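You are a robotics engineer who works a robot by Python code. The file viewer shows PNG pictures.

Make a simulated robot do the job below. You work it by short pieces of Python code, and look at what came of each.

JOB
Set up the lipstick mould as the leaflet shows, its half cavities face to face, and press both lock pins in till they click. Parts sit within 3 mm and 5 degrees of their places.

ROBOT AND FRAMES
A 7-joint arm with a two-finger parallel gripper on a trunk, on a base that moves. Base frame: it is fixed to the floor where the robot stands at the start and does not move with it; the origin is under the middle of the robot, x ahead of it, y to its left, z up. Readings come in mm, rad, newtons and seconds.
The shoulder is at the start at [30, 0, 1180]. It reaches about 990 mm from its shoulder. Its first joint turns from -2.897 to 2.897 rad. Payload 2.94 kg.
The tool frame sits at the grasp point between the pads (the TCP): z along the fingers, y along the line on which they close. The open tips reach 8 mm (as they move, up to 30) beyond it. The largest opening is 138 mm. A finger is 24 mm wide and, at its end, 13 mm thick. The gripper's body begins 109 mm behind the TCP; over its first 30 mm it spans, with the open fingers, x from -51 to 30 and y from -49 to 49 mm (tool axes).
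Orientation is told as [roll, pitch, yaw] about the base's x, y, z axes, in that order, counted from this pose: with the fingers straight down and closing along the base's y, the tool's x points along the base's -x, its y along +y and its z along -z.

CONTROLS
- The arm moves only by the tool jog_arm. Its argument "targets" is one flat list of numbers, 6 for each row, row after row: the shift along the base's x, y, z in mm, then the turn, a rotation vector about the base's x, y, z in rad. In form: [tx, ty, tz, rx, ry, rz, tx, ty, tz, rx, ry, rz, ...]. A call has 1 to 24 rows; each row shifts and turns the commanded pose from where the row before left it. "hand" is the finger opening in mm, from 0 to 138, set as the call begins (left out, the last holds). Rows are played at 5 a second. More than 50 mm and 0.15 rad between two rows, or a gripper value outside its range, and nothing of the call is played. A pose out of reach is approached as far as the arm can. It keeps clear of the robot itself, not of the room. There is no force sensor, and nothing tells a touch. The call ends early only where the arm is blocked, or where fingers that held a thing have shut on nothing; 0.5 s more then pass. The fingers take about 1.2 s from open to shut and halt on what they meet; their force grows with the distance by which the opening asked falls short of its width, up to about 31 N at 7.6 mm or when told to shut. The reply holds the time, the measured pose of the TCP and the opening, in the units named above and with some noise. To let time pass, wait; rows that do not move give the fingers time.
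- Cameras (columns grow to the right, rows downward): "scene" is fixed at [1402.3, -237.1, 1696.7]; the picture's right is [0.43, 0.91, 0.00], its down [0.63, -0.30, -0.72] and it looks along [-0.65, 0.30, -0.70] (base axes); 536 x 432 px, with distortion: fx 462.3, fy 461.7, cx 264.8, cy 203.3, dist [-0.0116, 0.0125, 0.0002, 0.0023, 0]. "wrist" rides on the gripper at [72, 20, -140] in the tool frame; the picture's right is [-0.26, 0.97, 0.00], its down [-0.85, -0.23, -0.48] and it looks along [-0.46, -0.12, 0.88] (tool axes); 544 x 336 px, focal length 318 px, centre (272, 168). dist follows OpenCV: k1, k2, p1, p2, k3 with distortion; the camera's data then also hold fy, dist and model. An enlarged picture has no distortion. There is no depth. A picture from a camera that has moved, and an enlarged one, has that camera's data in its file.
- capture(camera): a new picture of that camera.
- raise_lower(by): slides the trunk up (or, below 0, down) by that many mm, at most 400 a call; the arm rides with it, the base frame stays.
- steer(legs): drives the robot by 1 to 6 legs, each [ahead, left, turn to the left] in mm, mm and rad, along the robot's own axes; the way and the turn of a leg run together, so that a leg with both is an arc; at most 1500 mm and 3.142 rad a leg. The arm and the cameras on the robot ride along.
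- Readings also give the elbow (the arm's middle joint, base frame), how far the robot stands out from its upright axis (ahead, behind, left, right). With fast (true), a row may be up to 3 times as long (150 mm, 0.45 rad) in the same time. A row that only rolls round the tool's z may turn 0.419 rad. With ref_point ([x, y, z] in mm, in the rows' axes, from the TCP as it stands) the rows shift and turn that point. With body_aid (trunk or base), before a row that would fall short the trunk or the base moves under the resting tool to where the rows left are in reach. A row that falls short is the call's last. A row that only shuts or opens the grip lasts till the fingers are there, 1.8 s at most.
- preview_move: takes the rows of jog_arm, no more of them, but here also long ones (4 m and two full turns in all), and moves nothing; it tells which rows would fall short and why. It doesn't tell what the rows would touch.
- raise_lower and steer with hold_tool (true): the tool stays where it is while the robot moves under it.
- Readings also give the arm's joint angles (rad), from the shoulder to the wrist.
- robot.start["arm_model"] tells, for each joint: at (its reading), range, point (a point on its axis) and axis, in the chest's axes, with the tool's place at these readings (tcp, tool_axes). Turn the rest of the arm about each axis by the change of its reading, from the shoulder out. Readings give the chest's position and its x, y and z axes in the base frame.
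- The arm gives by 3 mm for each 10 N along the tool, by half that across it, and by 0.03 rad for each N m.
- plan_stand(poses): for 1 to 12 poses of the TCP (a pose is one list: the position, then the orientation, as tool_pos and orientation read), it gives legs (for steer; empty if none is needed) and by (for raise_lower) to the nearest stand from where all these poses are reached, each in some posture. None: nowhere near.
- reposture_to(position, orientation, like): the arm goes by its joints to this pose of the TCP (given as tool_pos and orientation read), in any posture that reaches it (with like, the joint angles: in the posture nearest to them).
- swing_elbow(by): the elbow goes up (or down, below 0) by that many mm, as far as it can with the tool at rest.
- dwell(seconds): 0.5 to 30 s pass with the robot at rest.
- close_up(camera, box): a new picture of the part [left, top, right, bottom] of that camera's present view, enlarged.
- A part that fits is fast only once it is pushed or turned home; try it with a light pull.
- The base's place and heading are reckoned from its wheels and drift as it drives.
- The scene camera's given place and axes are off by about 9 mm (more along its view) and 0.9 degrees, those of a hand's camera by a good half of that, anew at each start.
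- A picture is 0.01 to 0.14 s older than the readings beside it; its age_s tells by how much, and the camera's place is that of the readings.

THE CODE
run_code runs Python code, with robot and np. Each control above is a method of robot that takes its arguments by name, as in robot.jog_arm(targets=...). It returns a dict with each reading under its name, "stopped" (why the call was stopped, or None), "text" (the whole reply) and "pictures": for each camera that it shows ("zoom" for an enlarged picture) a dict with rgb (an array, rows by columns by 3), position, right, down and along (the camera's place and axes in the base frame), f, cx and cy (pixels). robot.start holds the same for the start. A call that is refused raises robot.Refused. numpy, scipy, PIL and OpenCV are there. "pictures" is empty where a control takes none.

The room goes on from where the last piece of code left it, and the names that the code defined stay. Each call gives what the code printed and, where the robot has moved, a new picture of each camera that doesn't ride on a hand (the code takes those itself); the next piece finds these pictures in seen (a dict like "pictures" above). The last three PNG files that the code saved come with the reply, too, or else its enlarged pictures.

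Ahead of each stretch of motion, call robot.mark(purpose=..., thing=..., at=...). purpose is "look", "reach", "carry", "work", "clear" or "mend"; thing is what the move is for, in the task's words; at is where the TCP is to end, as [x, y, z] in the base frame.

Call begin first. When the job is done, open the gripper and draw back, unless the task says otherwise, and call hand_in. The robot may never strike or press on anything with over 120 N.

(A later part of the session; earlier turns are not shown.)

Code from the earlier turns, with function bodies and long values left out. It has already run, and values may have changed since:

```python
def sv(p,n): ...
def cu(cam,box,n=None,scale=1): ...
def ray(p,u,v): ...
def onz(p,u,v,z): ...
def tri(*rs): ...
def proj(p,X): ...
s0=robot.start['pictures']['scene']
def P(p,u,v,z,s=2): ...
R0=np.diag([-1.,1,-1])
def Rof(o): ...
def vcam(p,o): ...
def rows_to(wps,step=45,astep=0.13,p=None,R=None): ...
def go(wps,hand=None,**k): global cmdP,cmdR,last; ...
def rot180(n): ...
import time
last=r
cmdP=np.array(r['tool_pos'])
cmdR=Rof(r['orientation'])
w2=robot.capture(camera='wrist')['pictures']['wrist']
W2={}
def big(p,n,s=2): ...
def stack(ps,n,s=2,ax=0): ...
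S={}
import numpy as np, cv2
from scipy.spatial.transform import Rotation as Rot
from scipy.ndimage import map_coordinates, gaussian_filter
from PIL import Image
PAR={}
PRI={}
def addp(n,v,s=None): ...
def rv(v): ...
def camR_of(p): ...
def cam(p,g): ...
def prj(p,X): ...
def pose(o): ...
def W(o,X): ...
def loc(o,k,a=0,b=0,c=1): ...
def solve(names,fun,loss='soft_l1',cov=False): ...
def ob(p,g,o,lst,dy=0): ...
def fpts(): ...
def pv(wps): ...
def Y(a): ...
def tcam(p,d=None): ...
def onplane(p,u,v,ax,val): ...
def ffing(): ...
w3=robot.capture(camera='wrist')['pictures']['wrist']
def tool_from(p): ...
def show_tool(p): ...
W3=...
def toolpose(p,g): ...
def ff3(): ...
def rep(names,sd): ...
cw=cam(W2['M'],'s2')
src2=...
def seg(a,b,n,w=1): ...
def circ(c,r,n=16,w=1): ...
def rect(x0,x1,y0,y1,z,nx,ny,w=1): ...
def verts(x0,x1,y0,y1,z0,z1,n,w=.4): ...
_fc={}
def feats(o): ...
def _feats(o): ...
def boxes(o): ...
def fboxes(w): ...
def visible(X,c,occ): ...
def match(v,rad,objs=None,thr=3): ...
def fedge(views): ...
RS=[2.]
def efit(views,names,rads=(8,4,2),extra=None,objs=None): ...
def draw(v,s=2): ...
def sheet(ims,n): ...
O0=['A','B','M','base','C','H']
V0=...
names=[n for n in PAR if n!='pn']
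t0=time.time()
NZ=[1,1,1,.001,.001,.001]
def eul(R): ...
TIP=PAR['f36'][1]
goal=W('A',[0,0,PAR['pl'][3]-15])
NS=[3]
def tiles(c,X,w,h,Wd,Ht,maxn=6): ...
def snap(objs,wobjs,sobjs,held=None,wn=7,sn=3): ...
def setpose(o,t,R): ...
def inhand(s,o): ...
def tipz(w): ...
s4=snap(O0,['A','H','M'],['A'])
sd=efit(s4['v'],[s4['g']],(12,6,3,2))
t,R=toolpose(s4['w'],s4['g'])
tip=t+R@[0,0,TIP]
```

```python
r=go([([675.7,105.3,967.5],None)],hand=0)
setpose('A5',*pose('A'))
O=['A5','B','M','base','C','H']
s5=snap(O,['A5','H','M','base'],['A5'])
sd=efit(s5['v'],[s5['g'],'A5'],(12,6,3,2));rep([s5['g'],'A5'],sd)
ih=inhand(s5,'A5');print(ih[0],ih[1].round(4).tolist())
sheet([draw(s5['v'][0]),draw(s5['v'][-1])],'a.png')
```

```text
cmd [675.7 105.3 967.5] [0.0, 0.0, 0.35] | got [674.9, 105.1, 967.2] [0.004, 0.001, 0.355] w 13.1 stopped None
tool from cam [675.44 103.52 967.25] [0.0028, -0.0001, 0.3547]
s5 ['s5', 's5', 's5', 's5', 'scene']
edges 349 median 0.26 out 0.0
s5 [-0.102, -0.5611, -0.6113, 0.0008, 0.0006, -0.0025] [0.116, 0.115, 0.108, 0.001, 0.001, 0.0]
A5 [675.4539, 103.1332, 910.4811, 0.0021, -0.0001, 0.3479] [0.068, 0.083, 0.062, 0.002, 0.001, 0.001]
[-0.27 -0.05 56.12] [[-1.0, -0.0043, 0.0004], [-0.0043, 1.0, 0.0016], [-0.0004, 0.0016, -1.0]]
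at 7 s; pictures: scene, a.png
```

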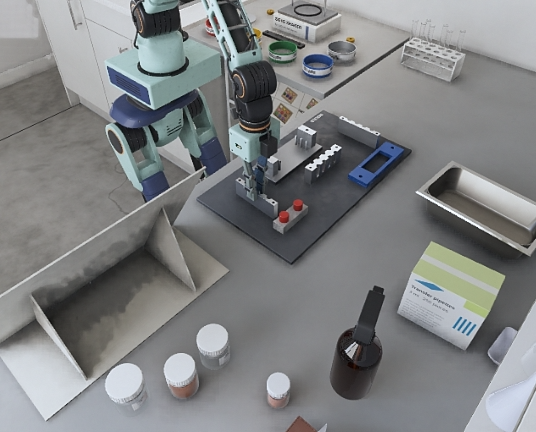

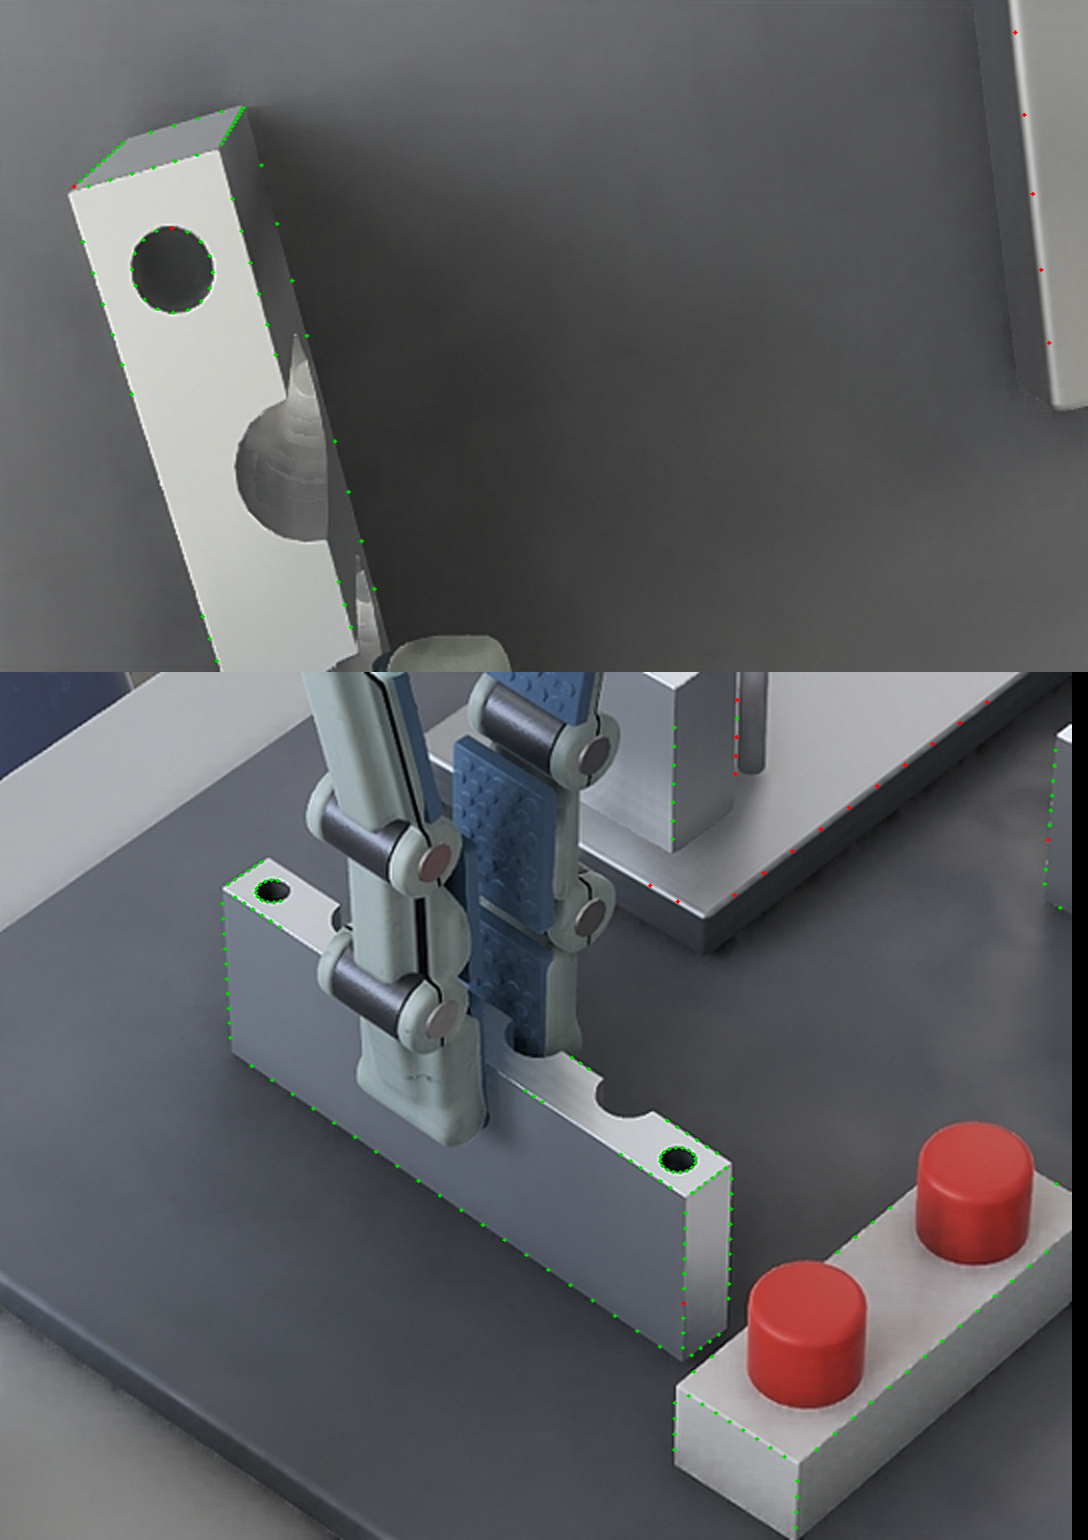

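```python
pit=PAR['bs'][9];Hd=PAR['bs'][8];Hb=PAR['bs'][2]
T=W('base',[0,-pit,Hd+8+56.1]);yb=PAR['base'][2]
robot.mark(purpose='carry',thing='outer mould plate',at=[float(T[0]),float(T[1]),978.5])
p0=cmdP.copy()
def mix(a,b,s,z): q=a+(b-a)*s;return [q[0],q[1],z]
wps=[(mix(p0,T,0,1000),None,20),(mix(p0,T,.08,1035),Y(.47),45),(mix(p0,T,.2,1048),Y(.70)),(mix(p0,T,.97,1046),Y(yb-.03)),(mix(p0,T,1,1034),Y(yb)),(T,None,10)]
pv(wps)
r=go(wps)
O=['A6','B','M','base','C','H']
s6=snap(O,['A6','base','M'],['A6','base'],held=('A6',ih))
sd=efit(s6['v'],[s6['g'],'A6'],(14,8,4,2));rep([s6['g'],'A6'],sd)
def rel(o,row,ref='base'):
    t,R=pose(ref);to,Ro=pose(o);D=PAR['pl'][4]
    hs=(W(o,[[-D/2,0,0],[D/2,0,0]])-t)@R;hs=hs[np.argsort(hs[:,0])]-[[-D/2,row*PAR['bs'][9],0],[D/2,row*PAR['bs'][9],0]]
    up=R.T@Ro[:,2]
    print('holes rel dowels (x,y,z over mat)',hs.round(2).tolist(),'up',up.round(4).tolist(),'yaw err',((hs[1,1]-hs[0,1])/D).round(4))
    return hs,up
rel('A6',-1);ih6=inhand(s6,'A6');print(ih6[0],ih6[1].round(4).tolist())
sheet([draw(v,1) for v in s6['v']],'a.png');big(s6['w'],'b.png')
```

```text
every row is in reach
cmd [ 575.66  257.6  1016.52] [0.0, 0.0, 1.9601] | got [575.0, 258.2, 1016.4] [-0.001, 0.002, 1.959] w 13.1 stopped None
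tool from cam [ 575.28  256.2  1015.93] [-0.001, 0.0027, 1.9611]
s6 ['s6', 's6', 's6', 's6', 'scene']
edges 765 median 0.3 out 0.01
s6 [0.2122, 2.6952, 0.5165, -0.0017, 0.001, -0.0033] [0.118, 0.084, 0.069, 0.0, 0.001, 0.0]
A6 [575.5444, 258.8372, 960.3823, -0.0043, 0.001, 1.9542] [0.078, 0.052, 0.053, 0.002, 0.001, 0.001]
holes rel dowels (x,y,z over mat) [[1.19, -0.04, 50.04], [1.19, -0.69, 49.93]] up [0.001, 0.0043, 1.0] yaw err -0.0059
[-0.37 -0.05 55.94] [[-1.0, -0.0036, 0.0029], [-0.0036, 1.0, 0.0049], [-0.0029, 0.0049, -1.0]]
at 11 s; pictures: scene, a.png, b.png
```

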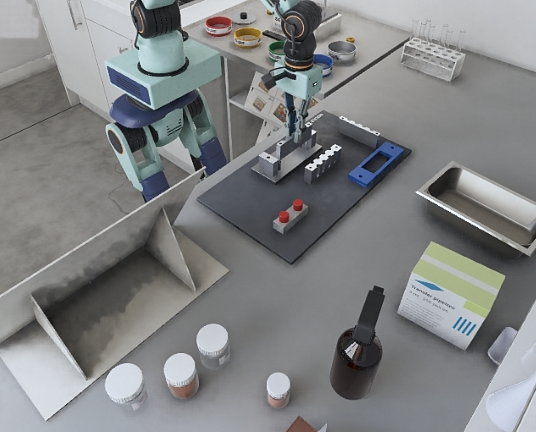

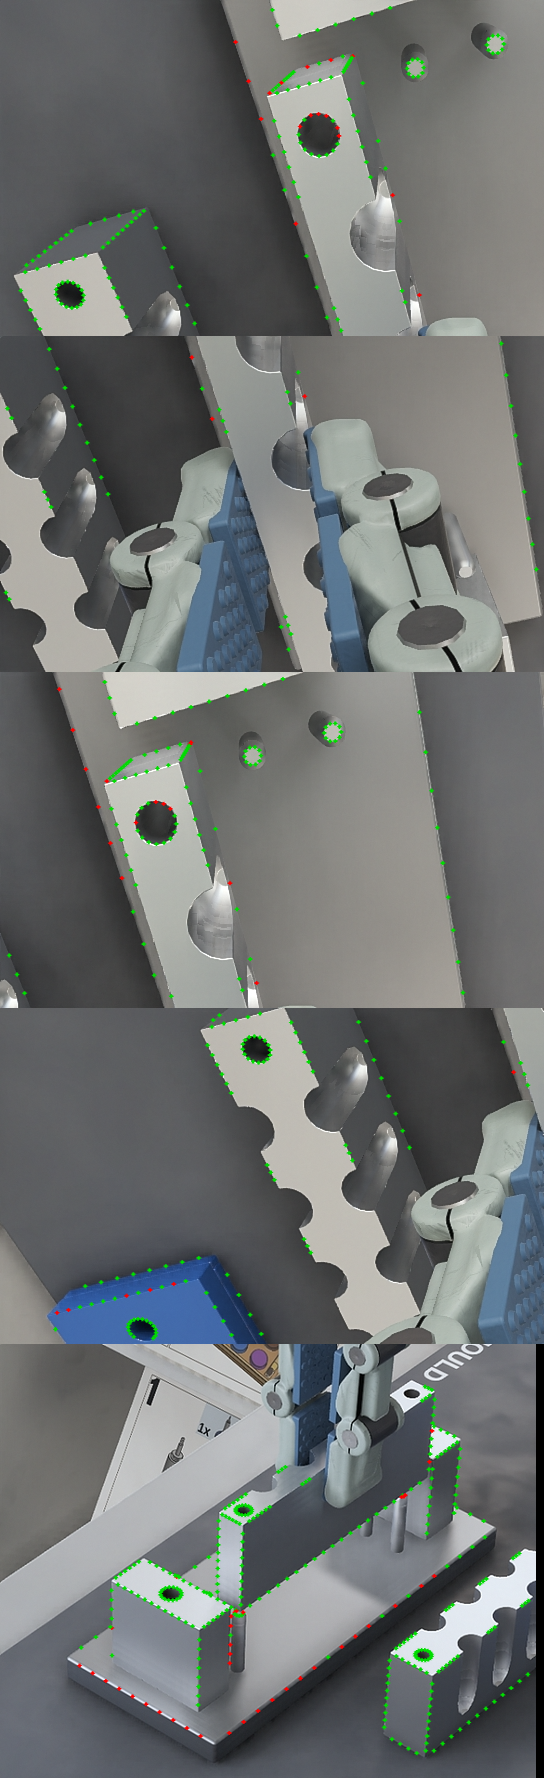

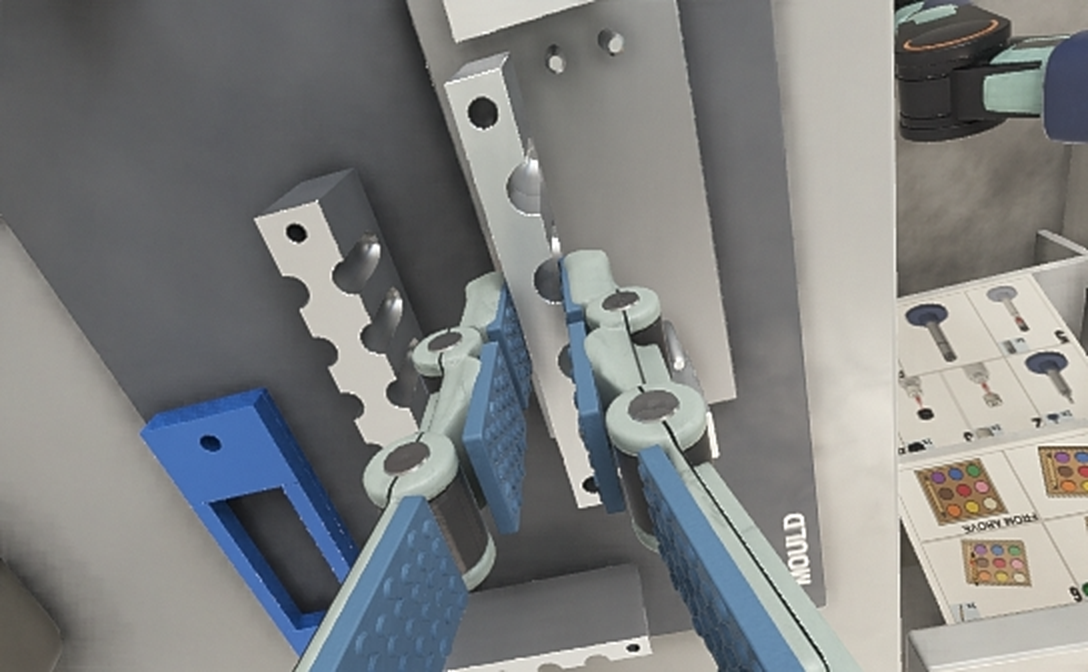

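```python
ALL=V0+s4['v']+s5['v']+s6['v']
names=[n for n in PAR if n!='pn']
sd=efit(ALL,names,(2,),extra=lambda:np.r_[fpts()*.3,ffing(),ff3()]);rep(names,sd)
TIP=PAR['f36'][1]
hs,up=rel('A6',-1)
for s_,o_ in [(s5,'A5'),(s6,'A6')]:
    q=inhand(s_,o_);print(q[0],q[1].round(4).tolist())
for s_ in (s4,s5,s6):
    t,R=toolpose(s_['w'],s_['g']);print(t-s_['cmd'][0],Rot.from_matrix(R@s_['cmd'][1].T).as_rotvec().round(4).tolist())
```

```text
edges 4788 median 0.25 out 0.0
scene [-9.7066, 7.5562, -8.38, 0.0013, 0.015, 0.0131] [2.598, 1.586, 3.167, 0.0, 0.001, 0.001]
mount [-0.4216, -3.0688, 2.8535, 0.0019, -0.0032, 0.0017] [0.143, 1.045, 2.013, 0.001, 0.001, 0.001]
fs [0.0037] [0.001]
fw [0.0005] [0.001]
s2 [1.814, 1.2743, 0.0289, -0.0022, -0.001, -0.0008] [0.677, 0.507, 0.651, 0.001, 0.001, 0.0]
z0 [912.4668] [2.189]
pl [125.8006, 12.7626, 21.9058, 44.4806, 109.905, 3.348] [0.402, 0.043, 0.072, 0.15, 0.351, 0.012]
bs [195.3685, 83.2142, 11.1768, 155.8021, 67.9226, 87.913, 48.138, 56.3895, 41.7567, 17.6822, 4.3596, 1.8134] [0.67, 0.307, 0.146, 0.498, 0.217, 0.281, 0.157, 0.189, 0.145, 0.058, 0.019, 0.01]
co [183.3422, 55.5433, 14.4891, 93.6474, 38.1384, 4.5414] [0.592, 0.184, 0.072, 0.312, 0.142, 0.022]
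ho [89.8955, 29.8338, 21.3796, 49.9407, 38.2725] [0.294, 0.113, 0.095, 0.488, 0.342]
A [674.8273, 103.6284, 0.3472] [0.49, 0.483, 0.001]
B [561.5576, 470.0026, 0.385] [0.619, 1.104, 0.001]
M [636.5708, 310.7047, 1.9525] [0.495, 0.671, 0.001]
base [559.7823, 250.6323, 1.9576] [0.524, 0.547, 0.001]
C [682.1967, 446.9089, 1.9629] [0.589, 1.04, 0.001]
H [756.123, 152.5023, 1.9593] [0.618, 0.474, 0.002]
fg [11.9963, 69.7744, 4.6904, -28.843, 13.1047, 83.0108, -31.8065] [0.154, 0.281, 2.213, 2.225, 0.136, 0.332, 2.215]
s3 [-1.2654, -0.6081, 0.4769, 0.0012, 0.0005, -0.0015] [0.491, 0.488, 0.453, 0.001, 0.001, 0.0]
f36 [18.5663, 26.2917, -50.5832, 32.9538] [0.189, 2.202, 2.211, 0.162]
s4 [-0.5966, -0.0796, 0.2282, 0.0005, 0.0003, -0.0023] [0.491, 0.488, 0.514, 0.001, 0.001, 0.001]
A5 [674.8238, 103.7284, 912.5114, 0.0024, -0.0001, 0.3454] [0.494, 0.491, 2.19, 0.002, 0.001, 0.001]
s5 [-0.7204, -0.0876, 0.093, 0.0009, 0.0002, -0.0012] [0.49, 0.486, 0.502, 0.001, 0.001, 0.001]
s6 [0.805, 2.3467, 0.8726, -0.001, 0.0009, -0.0019] [0.515, 0.566, 0.458, 0.001, 0.001, 0.001]
A6 [575.9559, 258.4802, 962.0831, -0.0019, 0.001, 1.9516] [0.513, 0.562, 2.176, 0.002, 0.001, 0.001]
holes rel dowels (x,y,z over mat) [[1.17, 0.07, 49.67], [1.17, -0.59, 49.56]] up [0.001, 0.0019, 1.0] yaw err -0.006
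[-0.19  0.   54.83] [[-1.0, -0.0081, -0.0001], [-0.0081, 1.0, 0.0013], [0.0001, 0.0013, -1.0]]
[-0.28  0.11 54.65] [[-1.0, -0.0077, 0.0023], [-0.0077, 1.0, 0.002], [-0.0023, 0.002, -1.0]]
[-1.28 -2.08 -0.38] [0.003, 0.0004, 0.0037]
[-0.99 -1.83 -0.16] [0.0035, 0.001, 0.0035]
[0.44 0.83 0.21] [-0.0031, -0.0011, -0.0008]
at 11 s; pictures: none, as the robot has not moved
```

```python
def correct(o,hs,up,dz,tilt=True,s=None,gain=1):
    Rb=pose('base')[1];D=PAR['pl'][4]
    w=Rb@np.array([up[1]*tilt,-up[0]*tilt,-(hs[1,1]-hs[0,1])/D])*gain
    d=-Rb@np.r_[hs[:,:2].mean(0),0]*gain
    lever=pose(o)[0]-cmdP
    d=d-np.cross(w,lever);d[2]=dz
    return cmdP+d,rv(w)@cmdR
def look(name,ih,others,wo,so,row=None,rads=(10,5,3,2),n=2):
    O=[name]+others
    s=snap(O,[name]+wo,[name]+so,held=(name,ih))
    sd=efit(s['v'],[s['g'],name],rads);rep([s['g'],name],sd)
    s['ih']=inhand(s,name);print('in hand',s['ih'][0],s['ih'][1].round(4).tolist())
    if row is not None: s['hs'],s['up']=rel(name,row)
    sc=[v for v in s['v'] if v['g']=='scene']
    sheet([draw(s['v'][0],n),draw(sc[0],n)],'a.png')
    return s
p,R=correct('A6',hs,up,-6,tilt=False)
r=go([(p,R)])
s7=look('A7',inhand(s6,'A6'),['B','M','base','C','H'],['base','M'],['base'],-1)
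```

```text
cmd [ 575.87  256.42 1010.52] [0.0, 0.0, 1.9661] | got [574.9, 256.6, 1010.7] [-0.002, 0.001, 1.97] w 13.1 stopped None
tool from cam [ 576.81  256.09 1009.85] [-0.0031, 0.003, 1.97]
s7 ['s7', 's7', 's7', 's7', 'scene']
edges 745 median 0.27 out 0.0
s7 [-0.7856, 0.9697, 0.7277, -0.0015, 0.0009, -0.0018] [0.118, 0.079, 0.068, 0.0, 0.001, 0.0]
A7 [576.1437, 257.0141, 955.8241, -0.0075, 0.0012, 1.9604] [0.075, 0.052, 0.053, 0.002, 0.001, 0.0]
in hand [-0.31 -0.06 54.65] [[-1.0, -0.0078, 0.0028], [-0.0078, 1.0, 0.0057], [-0.0028, 0.0057, -1.0]]
holes rel dowels (x,y,z over mat) [[-0.26, -0.03, 43.42], [-0.26, 0.28, 43.29]] up [0.0012, 0.0075, 1.0] yaw err 0.0028
at 12 s; pictures: scene, a.png
```

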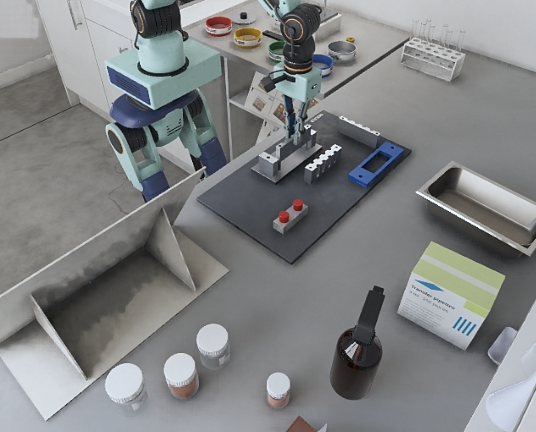

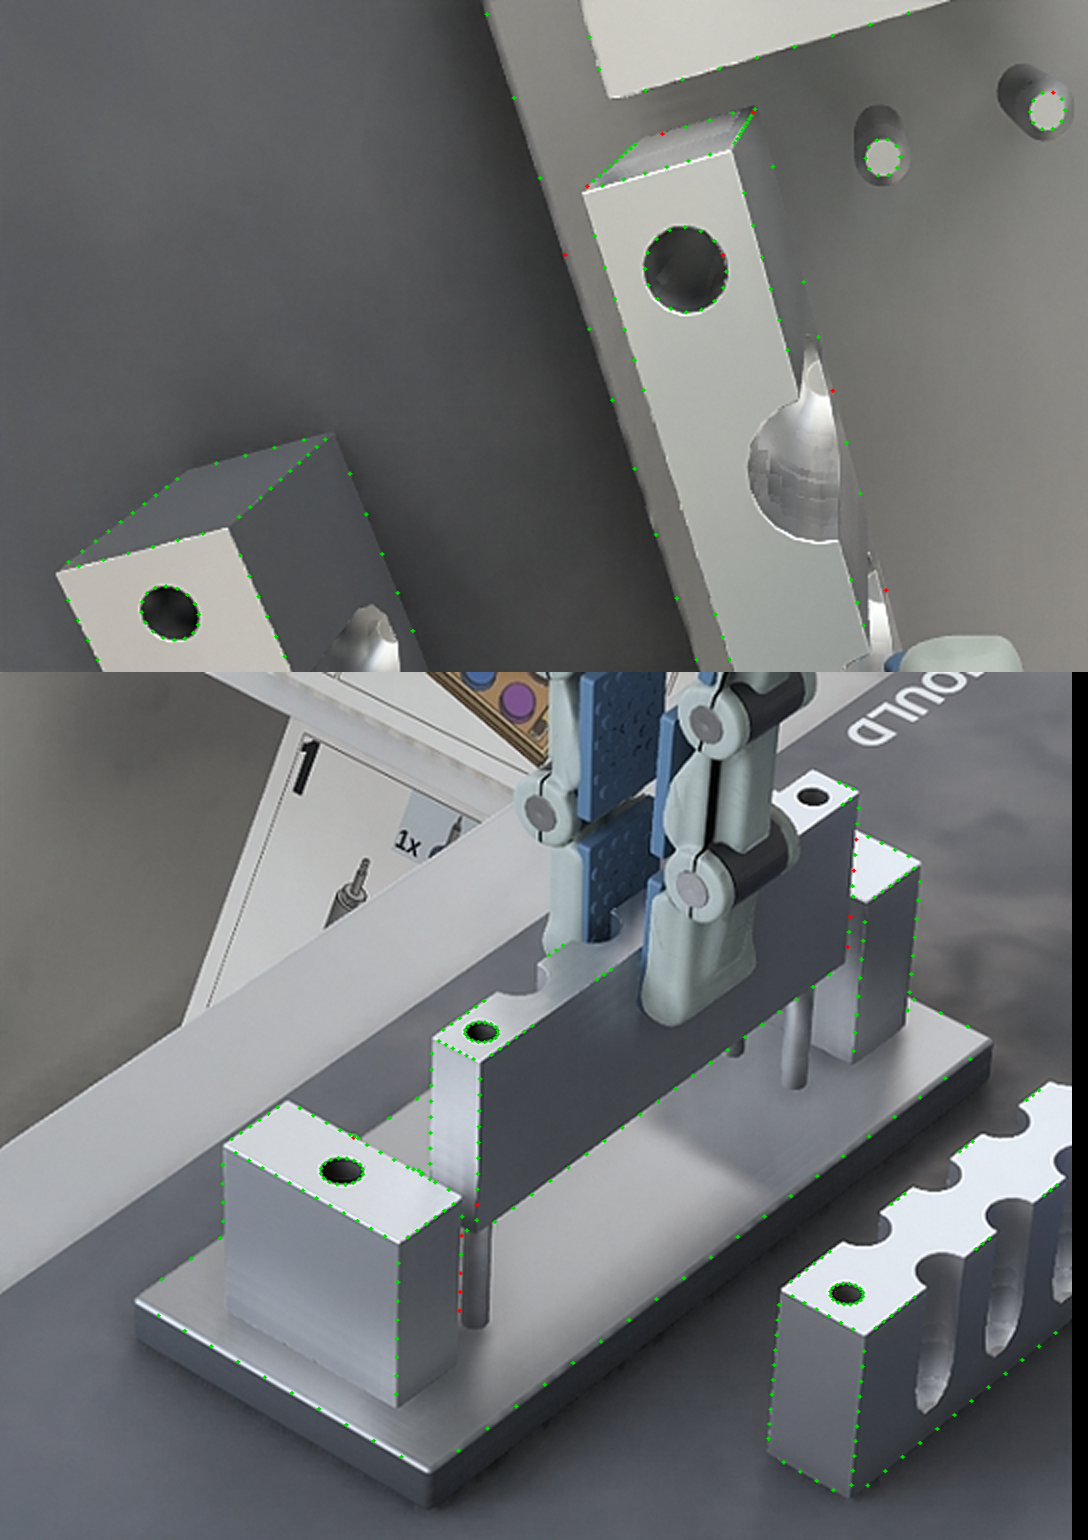

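```python
p,R=correct('A7',s7['hs'],s7['up'],-8,tilt=False,gain=.5)
r=go([(p,R,3),(p+[0,0,-23.7],None,5)])
s8=look('A8',s7['ih'],['B','M','base','C','H'],['base','M'],['base'],-1)
```

```text
cmd [575.87 256.57 978.82] [0.0, 0.0, 1.9647] | got [575.1, 257.0, 979.6] [-0.002, 0.001, 1.97] w 13.1 stopped None
tool from cam [574.72 256.12 978.89] [-0.0005, 0.0002, 1.9686]
s8 ['s8', 's8', 's8', 's8', 'scene']
edges 650 median 0.28 out 0.0
s8 [1.9116, 1.1559, 0.2468, -0.0018, -0.0003, -0.0015] [0.115, 0.09, 0.078, 0.001, 0.001, 0.0]
A8 [576.7273, 257.1831, 924.4388, -0.0044, -0.0002, 1.9574] [0.072, 0.049, 0.05, 0.002, 0.001, 0.0]
in hand [-0.26  0.   54.57] [[-1.0, -0.0097, 0.0022], [-0.0097, 0.9999, 0.0044], [-0.0022, 0.0043, -1.0]]
holes rel dowels (x,y,z over mat) [[-0.33, -0.47, 11.96], [-0.33, -0.49, 11.99]] up [-0.0002, 0.0044, 1.0] yaw err -0.0002
at 14 s; pictures: scene, a.png
```

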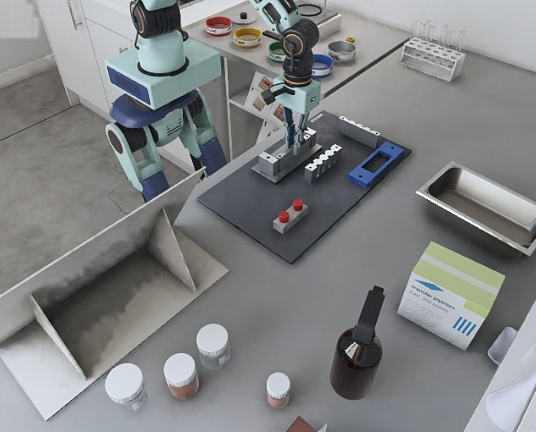

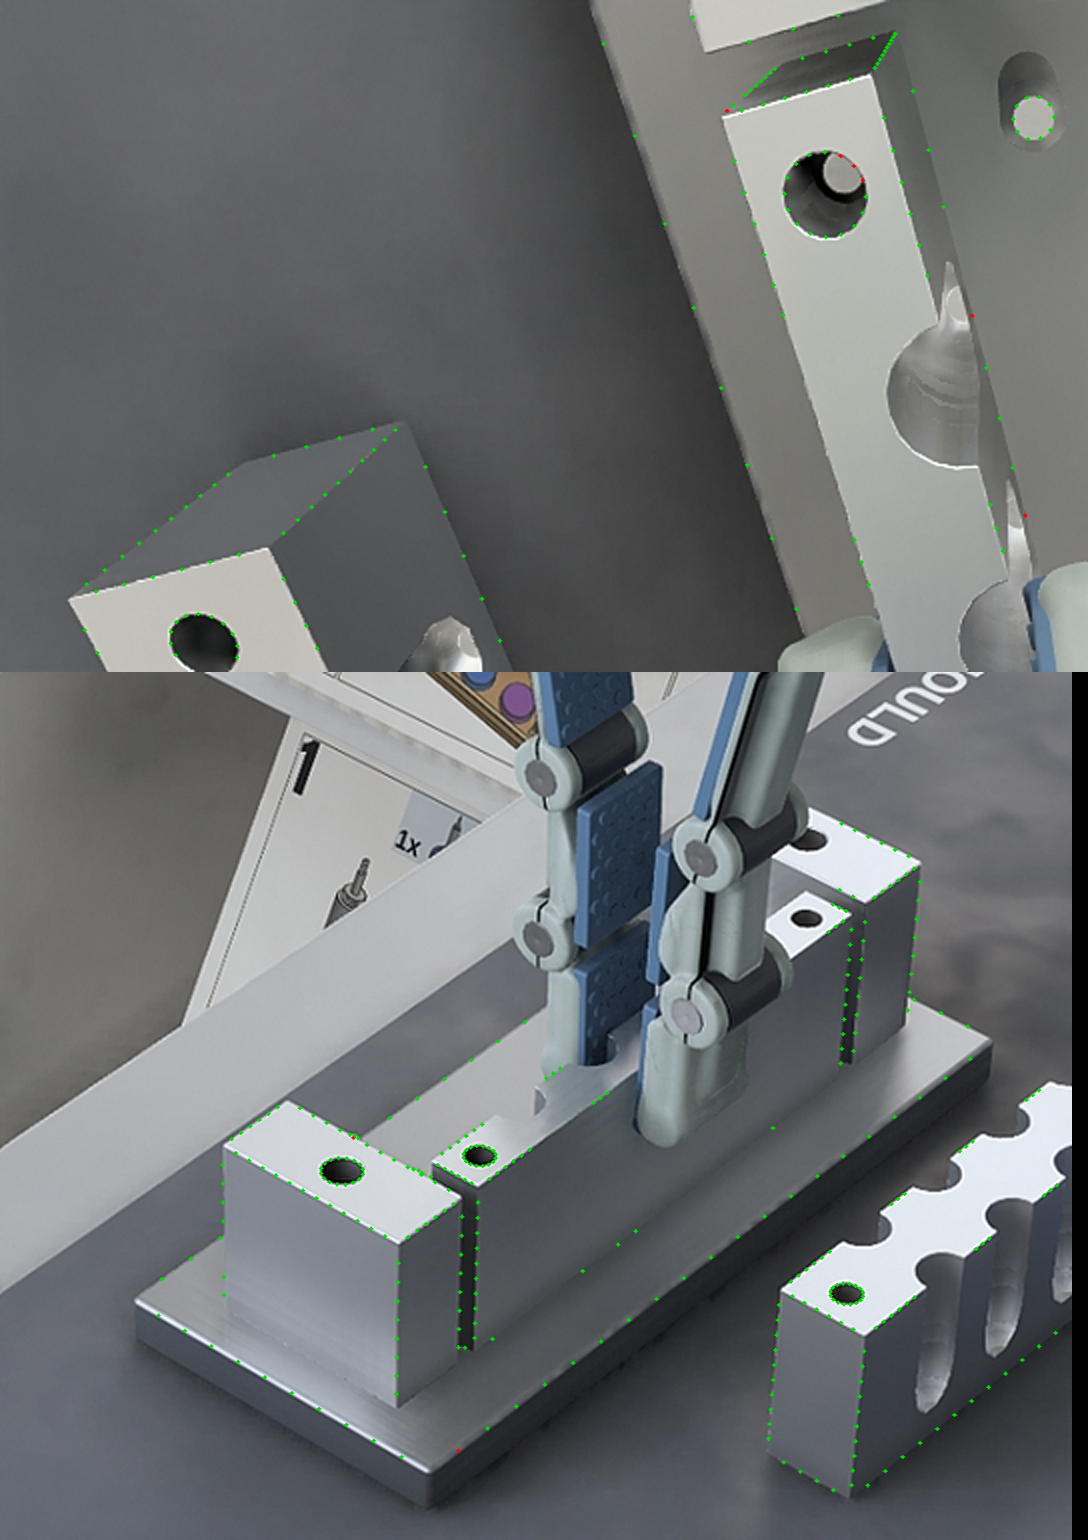

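```python
def terr(s):
    t,R=toolpose(s['w'],s['g']);e=t-s['cmd'][0];print('tool-cmd',e,Rot.from_matrix(R@s['cmd'][1].T).as_rotvec().round(4).tolist());return e
terr(s7);terr(s8)
robot.mark(purpose='clear',thing='outer mould plate',at=[576,257,1010])
go([(cmdP,None)],hand=44)
Hh=PAR['pl'][3]
T=W('M',[0,0,Hh-10+TIP+.4])-[.4,.7,.1]
p0=cmdP.copy()
robot.mark(purpose='reach',thing='middle mould plate',at=T.tolist())
go([(mix(p0,T,0,1003),None,25),(mix(p0,T,.15,1014),None),(mix(p0,T,.85,1010),Y(PAR['M'][2]+.006),30),(mix(p0,T,1,995),None),(T,None,11)])
O=['A8','B','M','base','C','H']
def pre(O,o,wo):
    s=snap(O,[o]+wo,[o])
    sd=efit(s['v'],[s['g']],(12,6,3,2));rep([s['g']],sd);terr(s)
    t,R=toolpose(s['w'],s['g']);tip=t+R@[0,0,TIP];s['tip']=(tip-pose(o)[0])@pose(o)[1];print(eul(R),'obj yaw',PAR[o][-1],'tip in obj',s['tip'])
    sheet([draw(s['v'][0]),draw(s['v'][-1])],'a.png');return s
s9=pre(O,'M',['base','C'])
```

```text
tool-cmd [ 0.17  0.45 -0.05] [-0.0031, -0.0032, 0.0021]
tool-cmd [0.91 0.48 0.18] [-0.0018, -0.0008, 0.0025]
cmd [575.87 256.57 978.82] [0.0, 0.0, 1.9647] | got [577.3, 255.7, 979.9] [-0.002, 0.001, 1.97] w 44.3 stopped None
cmd [636.17 310.   973.54] [0.0, 0.0, 1.9585] | got [636.1, 307.4, 976.4] [-0.013, -0.001, 1.956] w 45.5 stopped None
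tool from cam [636.62 307.87 974.07] [-0.0084, 0.0, 1.9566]
s9 ['s9', 's9', 's9', 's9', 'scene']
edges 358 median 0.35 out 0.0
s9 [0.1365, 0.1157, 1.5747, -0.0015, 0.0018, -0.0016] [0.088, 0.143, 0.117, 0.001, 0.0, 0.0]
tool-cmd [ 0.45 -2.22  2.01] [0.0016, -0.006, -0.0034]
[-0.0061, 0.0007, 1.955] obj yaw 1.952481089782187 tip in obj [-2.75  0.88 36.79]
at 16 s; pictures: scene, a.png
```

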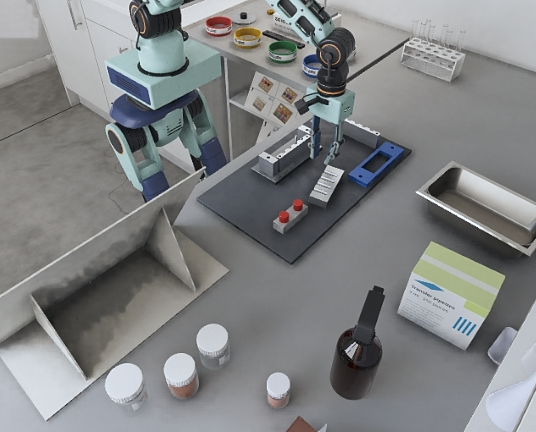

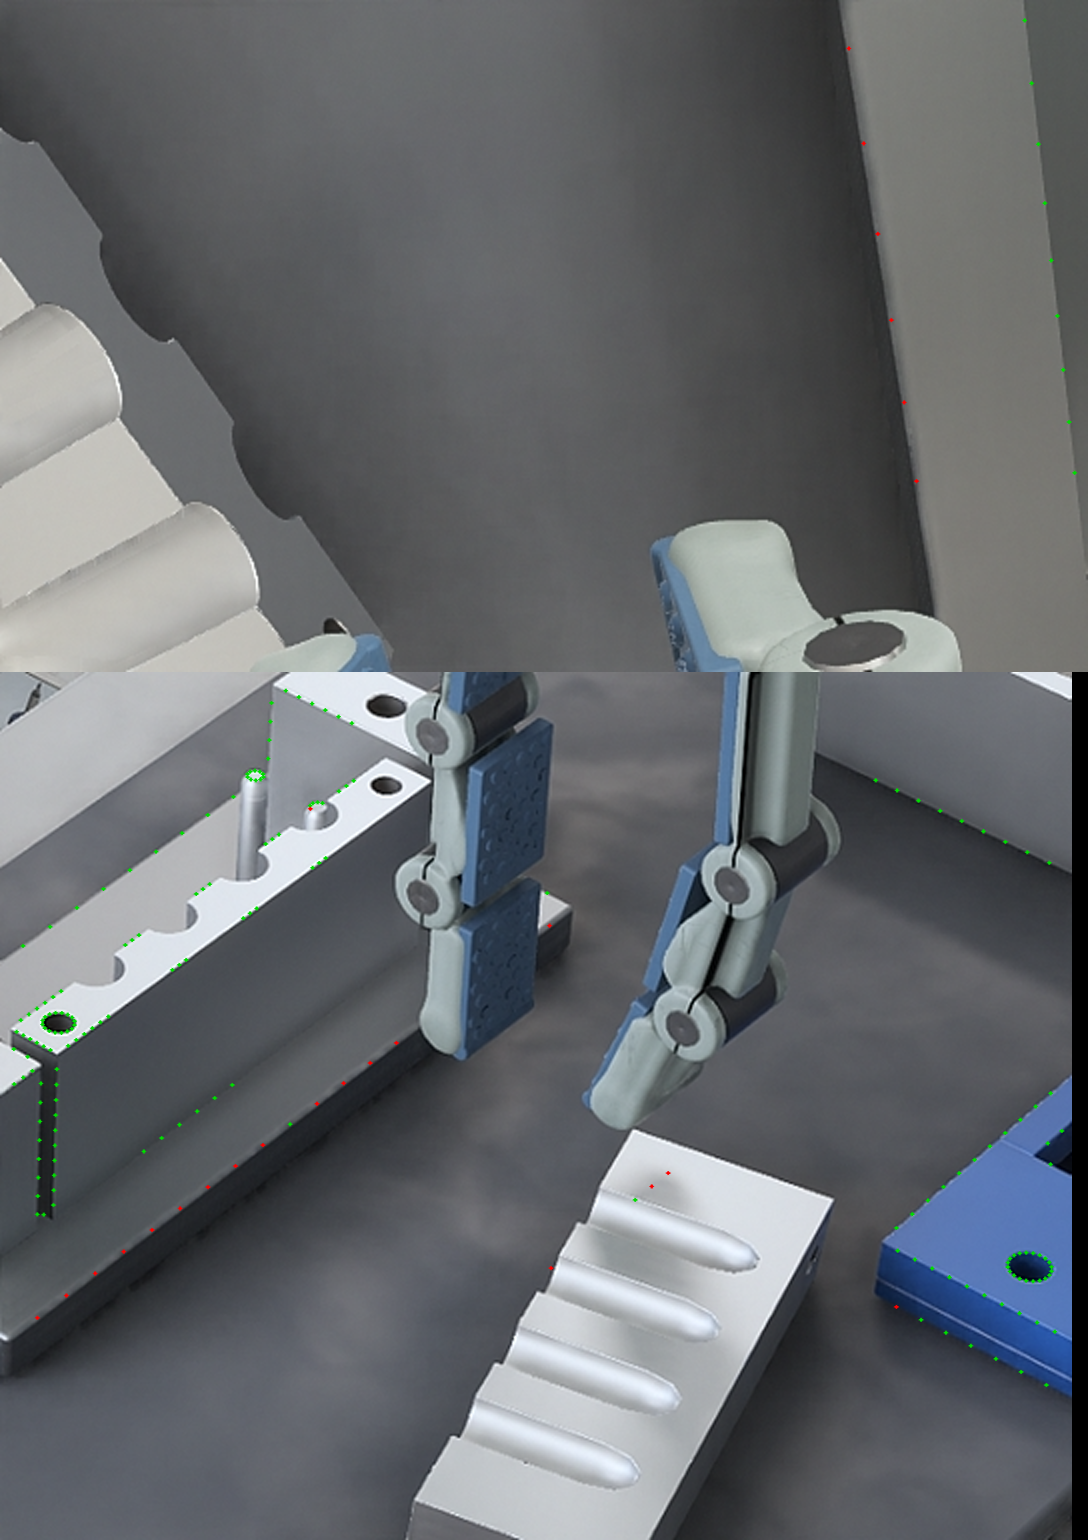

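```python
print(last['text']);print(s8['rd']['text']);print(s6['rd']['text'])
w=robot.capture(camera='wrist')['pictures']['wrist'];big(w,'a.png')
q=cu('scene',[230,70,410,240],'b.png',2)
q=cu('scene',[280,100,369,172],'c.png',2)
```

```text
t: 16.2
tool_pos: [636.1, 307.4, 976.4]
orientation: [-0.013, -0.001, 1.956]
width: 45.5
joint angles: [0.138, 0.716, 0.321, 1.536, -0.267, 0.922, -1.292]
elbow: [389.3, 130.1, 1431.3]
joints allow a turn about the tool's z of: [5.061, -2.094]
trunk travel left (down, up): [-400.0, 53.0]
robot x, y, heading: [114.9, 42.5, 0.393]
stands out: [632.0, 283.0, 283.0, 283.0]
chest position: [114.0, 41.1, 1180.1]
chest axes: [[0.9233, 0.3841, 0.0005], [-0.3841, 0.9233, 0.0007], [-0.0002, -0.0009, 1.0]]
t: 13.6
tool_pos: [575.1, 257.0, 979.6]
orientation: [-0.002, 0.001, 1.97]
width: 13.1
joint angles: [0.222, 0.543, 0.337, 1.84, -0.243, 0.798, -1.333]
elbow: [350.2, 101.0, 1471.1]
joints allow a turn about the tool's z of: [5.411, -2.269]
trunk travel left (down, up): [-400.0, 53.0]
robot x, y, heading: [114.9, 42.6, 0.393]
stands out: [557.0, 283.0, 283.0, 283.0]
chest position: [113.9, 41.7, 1180.1]
chest axes: [[0.9232, 0.3844, 0.0002], [-0.3844, 0.9232, 0.0], [-0.0002, 0.0, 1.0]]
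t: 11.0
tool_pos: [575.0, 258.2, 1016.4]
orientation: [-0.001, 0.002, 1.959]
width: 13.1
joint angles: [0.234, 0.476, 0.354, 1.815, -0.211, 0.885, -1.346]
elbow: [331.5, 96.7, 1483.4]
joints allow a turn about the tool's z of: [5.411, -2.269]
trunk travel left (down, up): [-400.0, 53.0]
robot x, y, heading: [114.9, 42.6, 0.393]
stands out: [556.0, 283.0, 283.0, 283.0]
chest position: [114.3, 41.9, 1180.1]
chest axes: [[0.9232, 0.3844, -0.0002], [-0.3844, 0.9232, 0.0], [0.0002, 0.0001, 1.0]]
at 16 s; pictures: a.png, b.png, c.png
```

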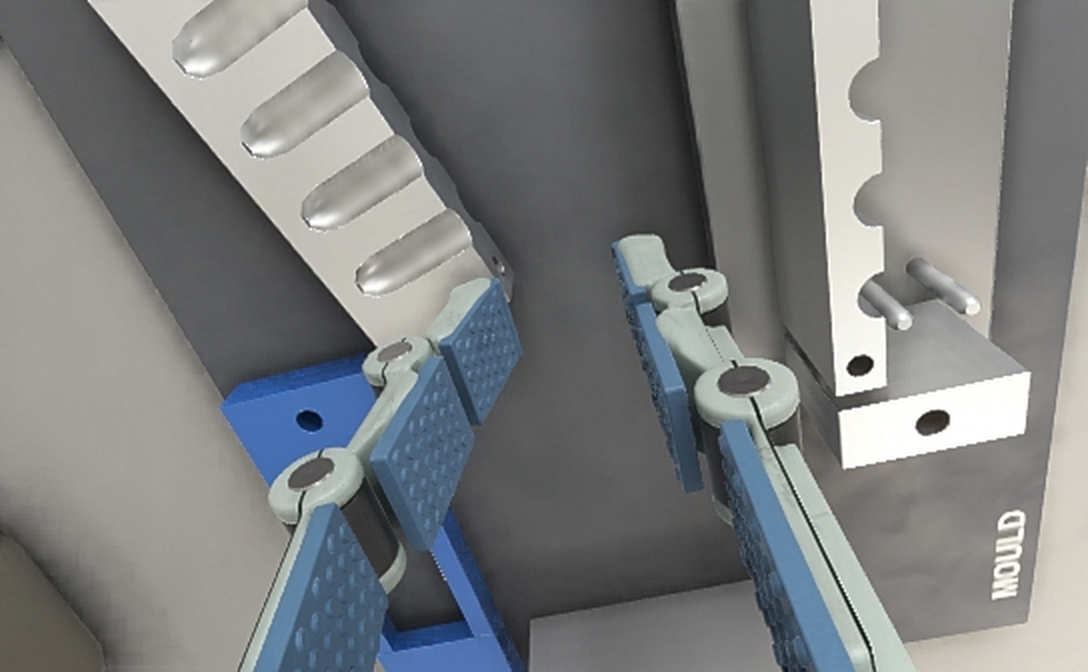

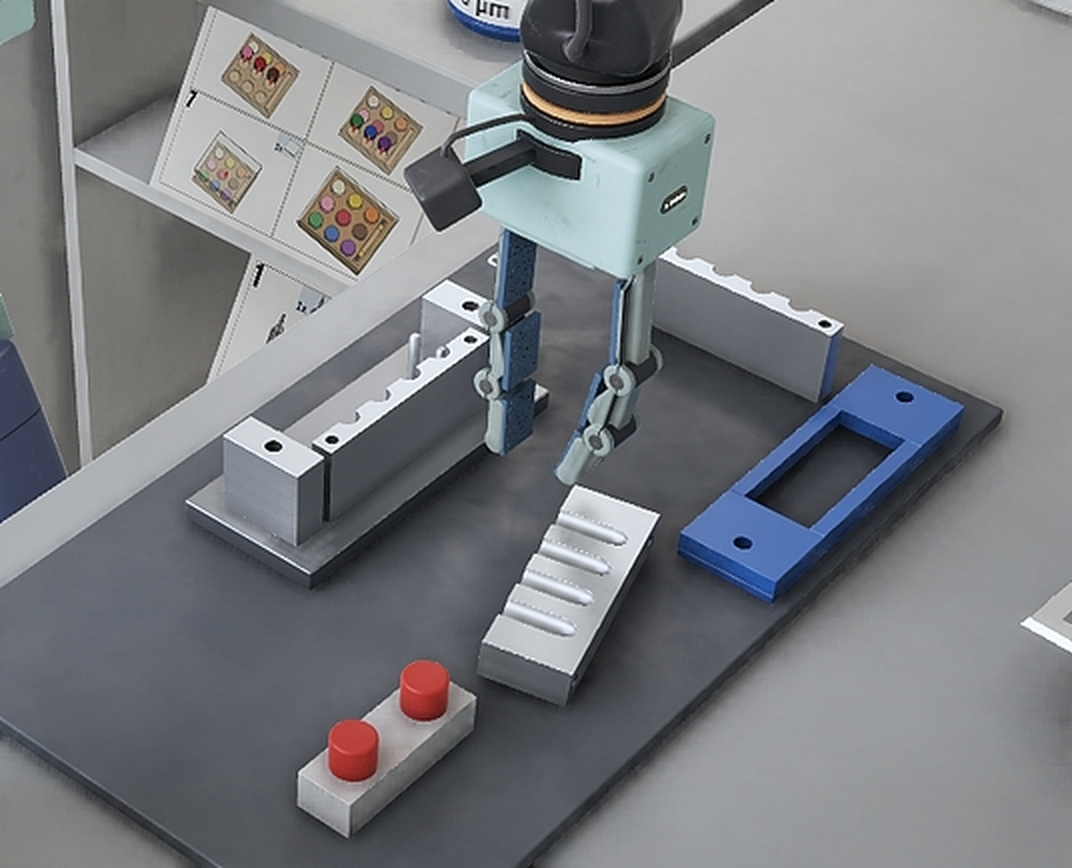

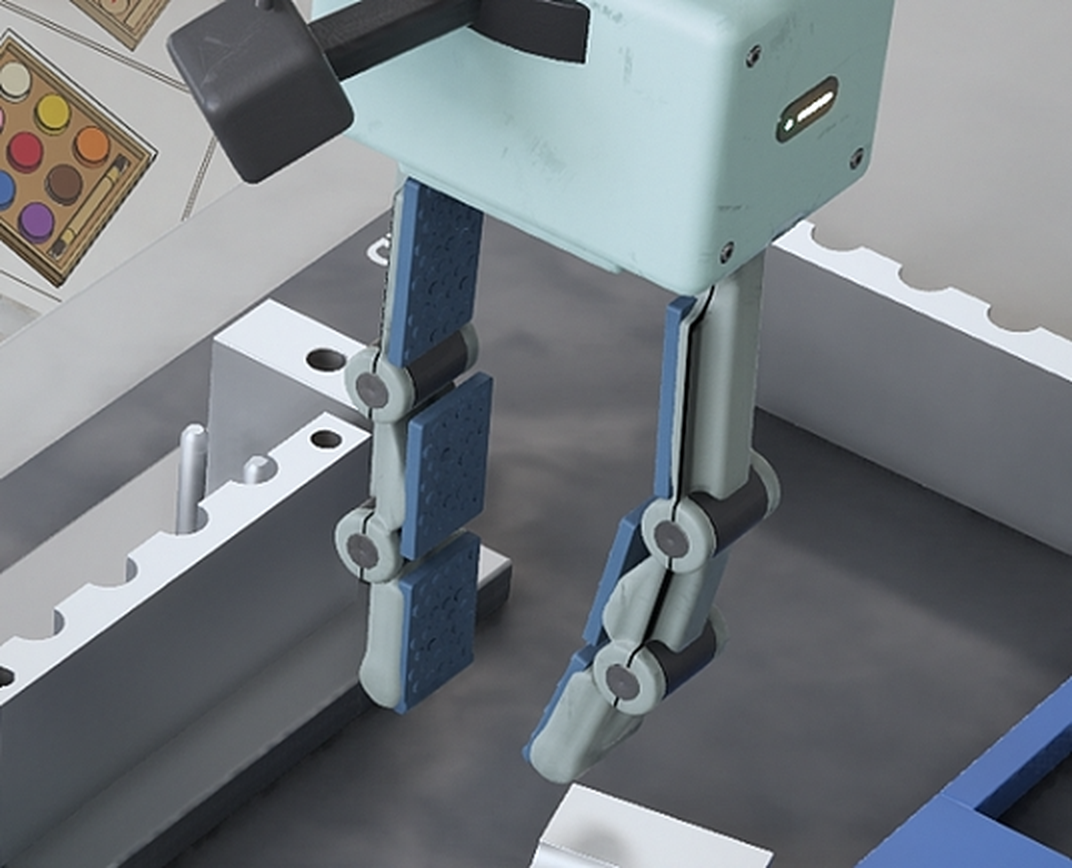

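```python
robot.mark(purpose='mend',thing='middle mould plate',at=cmdP.tolist())
r=robot.dwell(seconds=0.5);print(r['text']);last=r
w=robot.capture(camera='wrist')['pictures']['wrist'];big(w,'a.png');show_tool(w)
q2=cu('scene',[280,100,369,172],'c.png',2)
```

```text
t: 16.9
tool_pos: [635.2, 310.2, 973.8]
orientation: [-0.004, 0.001, 1.96]
width: 44.3
joint angles: [0.134, 0.724, 0.323, 1.531, -0.267, 0.927, -1.292]
elbow: [392.4, 133.2, 1427.1]
trunk travel left (down, up): [-400.0, 53.0]
robot x, y, heading: [114.9, 42.6, 0.393]
stands out: [632.0, 283.0, 283.0, 283.0]
chest position: [112.8, 42.4, 1179.2]
chest axes: [[0.9232, 0.3844, 0.0], [-0.3844, 0.9232, 0.0], [0.0, 0.0, 1.0]]
tool from cam [635.48 309.83 972.99] [-0.0028, 0.0009, 1.9603]
at 17 s; pictures: scene, a.png, c.png
```

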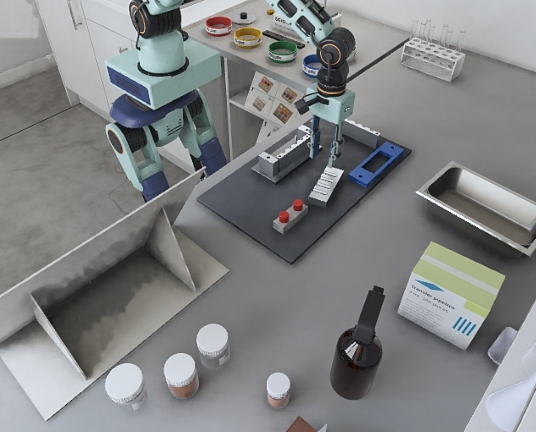

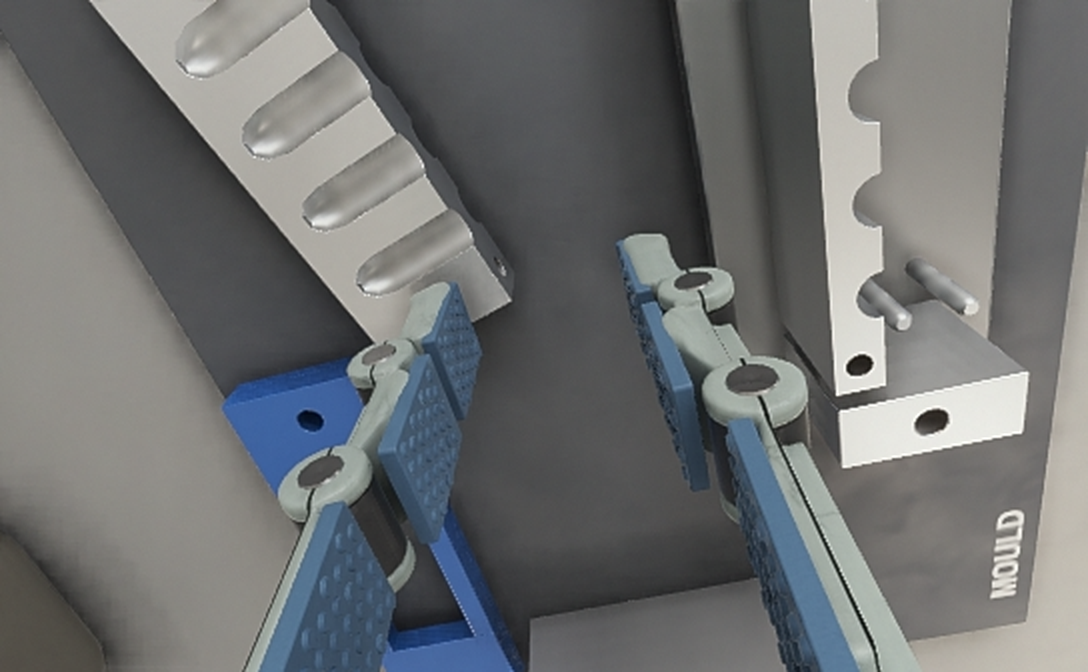

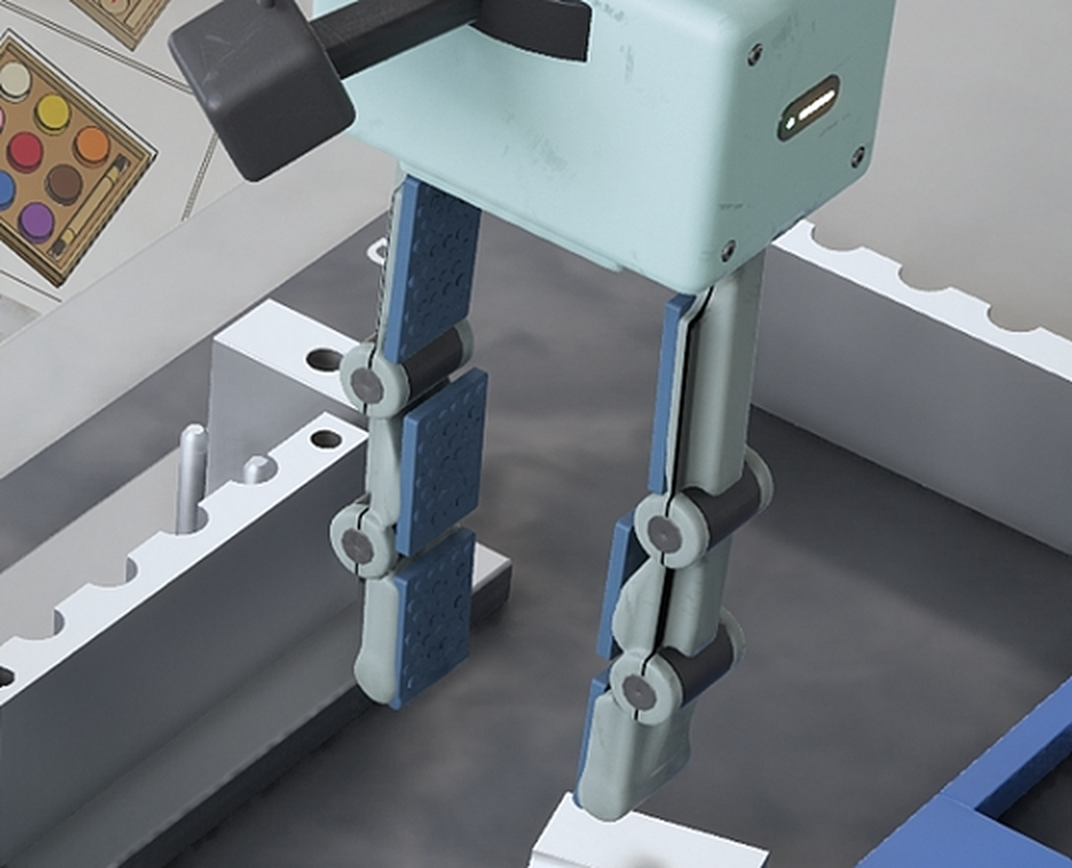

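```python
c_=cam(s9['v'][-1]['p'],'scene');z0_=PAR['z0'][0];Tm=PAR['pl'][2]
k1,k2,k3=[onz(c_,u/2,(v-672)/2,z0_+Tm) for u,v in [(634,1131),(834,1200),(414,1499)]]
print(k1,k2,k3,np.linalg.norm(k1-k2),np.linalg.norm(k1-k3))
ax=(k1-k3)/np.linalg.norm(k1-k3);o_=k2-ax*62.9;o_[2]=z0_+Tm/2
addp('M10',np.r_[o_,-np.pi/2,0,np.arctan2(ax[1],ax[0])],[5,5,.3,.01,.01,.1])
for n in ['B','C','H','base']: addp(n+'10',PAR[n].copy(),[3,3,.05])
addp('A10',PAR['A8'].copy(),[3,3,3,.05,.05,.05])
O=['A10','B10','M10','base10','C10','H10']
s10=snap(O,O,O,sn=6)
nm=[s10['g']]+O
sd=efit(s10['v'],nm,(10,5,3,2));rep(nm,sd);terr(s10)
for n in ['B','C','H','base']: print(n,(PAR[n+'10']-PAR[n]).round(3).tolist())
rel('A10',-1)
cen=W('M10',[0,0,Hh/2]);print('M centre',cen,(cen-pose('base')[0])@pose('base')[1],(pose('M')[0]-pose('base')[0])@pose('base')[1])
sc=[v for v in s10['v'] if v['g']=='scene']
sheet([draw(v,1) for v in sc],'a.png')
hb=cu('scene',[270,40,390,140],'b.png',2)
```

```text
[645.26 319.21 934.37] [682.9  344.67 934.37] [722.83 220.3  934.37] 45.44259752569891 125.70653113473135
tool from cam [635.48 309.83 972.99] [-0.0028, 0.0009, 1.9603]
s10 ['s10', 's10', 's10', 's10', 'scene', 'scene', 'scene', 'scene']
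edges 1133 median 0.27 out 0.0
s10 [1.4239, 0.0274, 0.2723, -0.001, 0.002, -0.0016] [0.154, 0.156, 0.153, 0.001, 0.001, 0.0]
A10 [576.5442, 257.2807, 924.2035, -0.0037, -0.0001, 1.9569] [0.156, 0.098, 0.155, 0.002, 0.001, 0.001]
B10 [561.5802, 470.0047, 0.3852] [0.052, 0.07, 0.002]
M10 [720.1683, 294.7487, 923.1943, -1.5712, 0.0002, 2.2357] [0.116, 0.082, 0.144, 0.002, 0.001, 0.001]
base10 [559.775, 250.6396, 1.9579] [0.033, 0.029, 0.0]
C10 [682.202, 446.9367, 1.9633] [0.028, 0.037, 0.0]
H10 [756.0818, 152.4772, 1.9585] [0.069, 0.087, 0.002]
tool-cmd [ 0.57 -0.27 -0.33] [-0.0008, -0.001, 0.0002]
B [0.023, 0.002, 0.0]
C [0.005, 0.028, 0.0]
H [-0.041, -0.025, -0.001]
base [-0.007, 0.007, 0.0]
holes rel dowels (x,y,z over mat) [[-0.17, -0.31, 11.73], [-0.17, -0.38, 11.74]] up [-0.0001, 0.0037, 1.0] yaw err -0.0006
M centre [702.66 281.03 923.19] [ -25.75 -143.79   10.72] [ 26.67 -93.78   0.  ]
at 17 s; pictures: a.png, b.png
```

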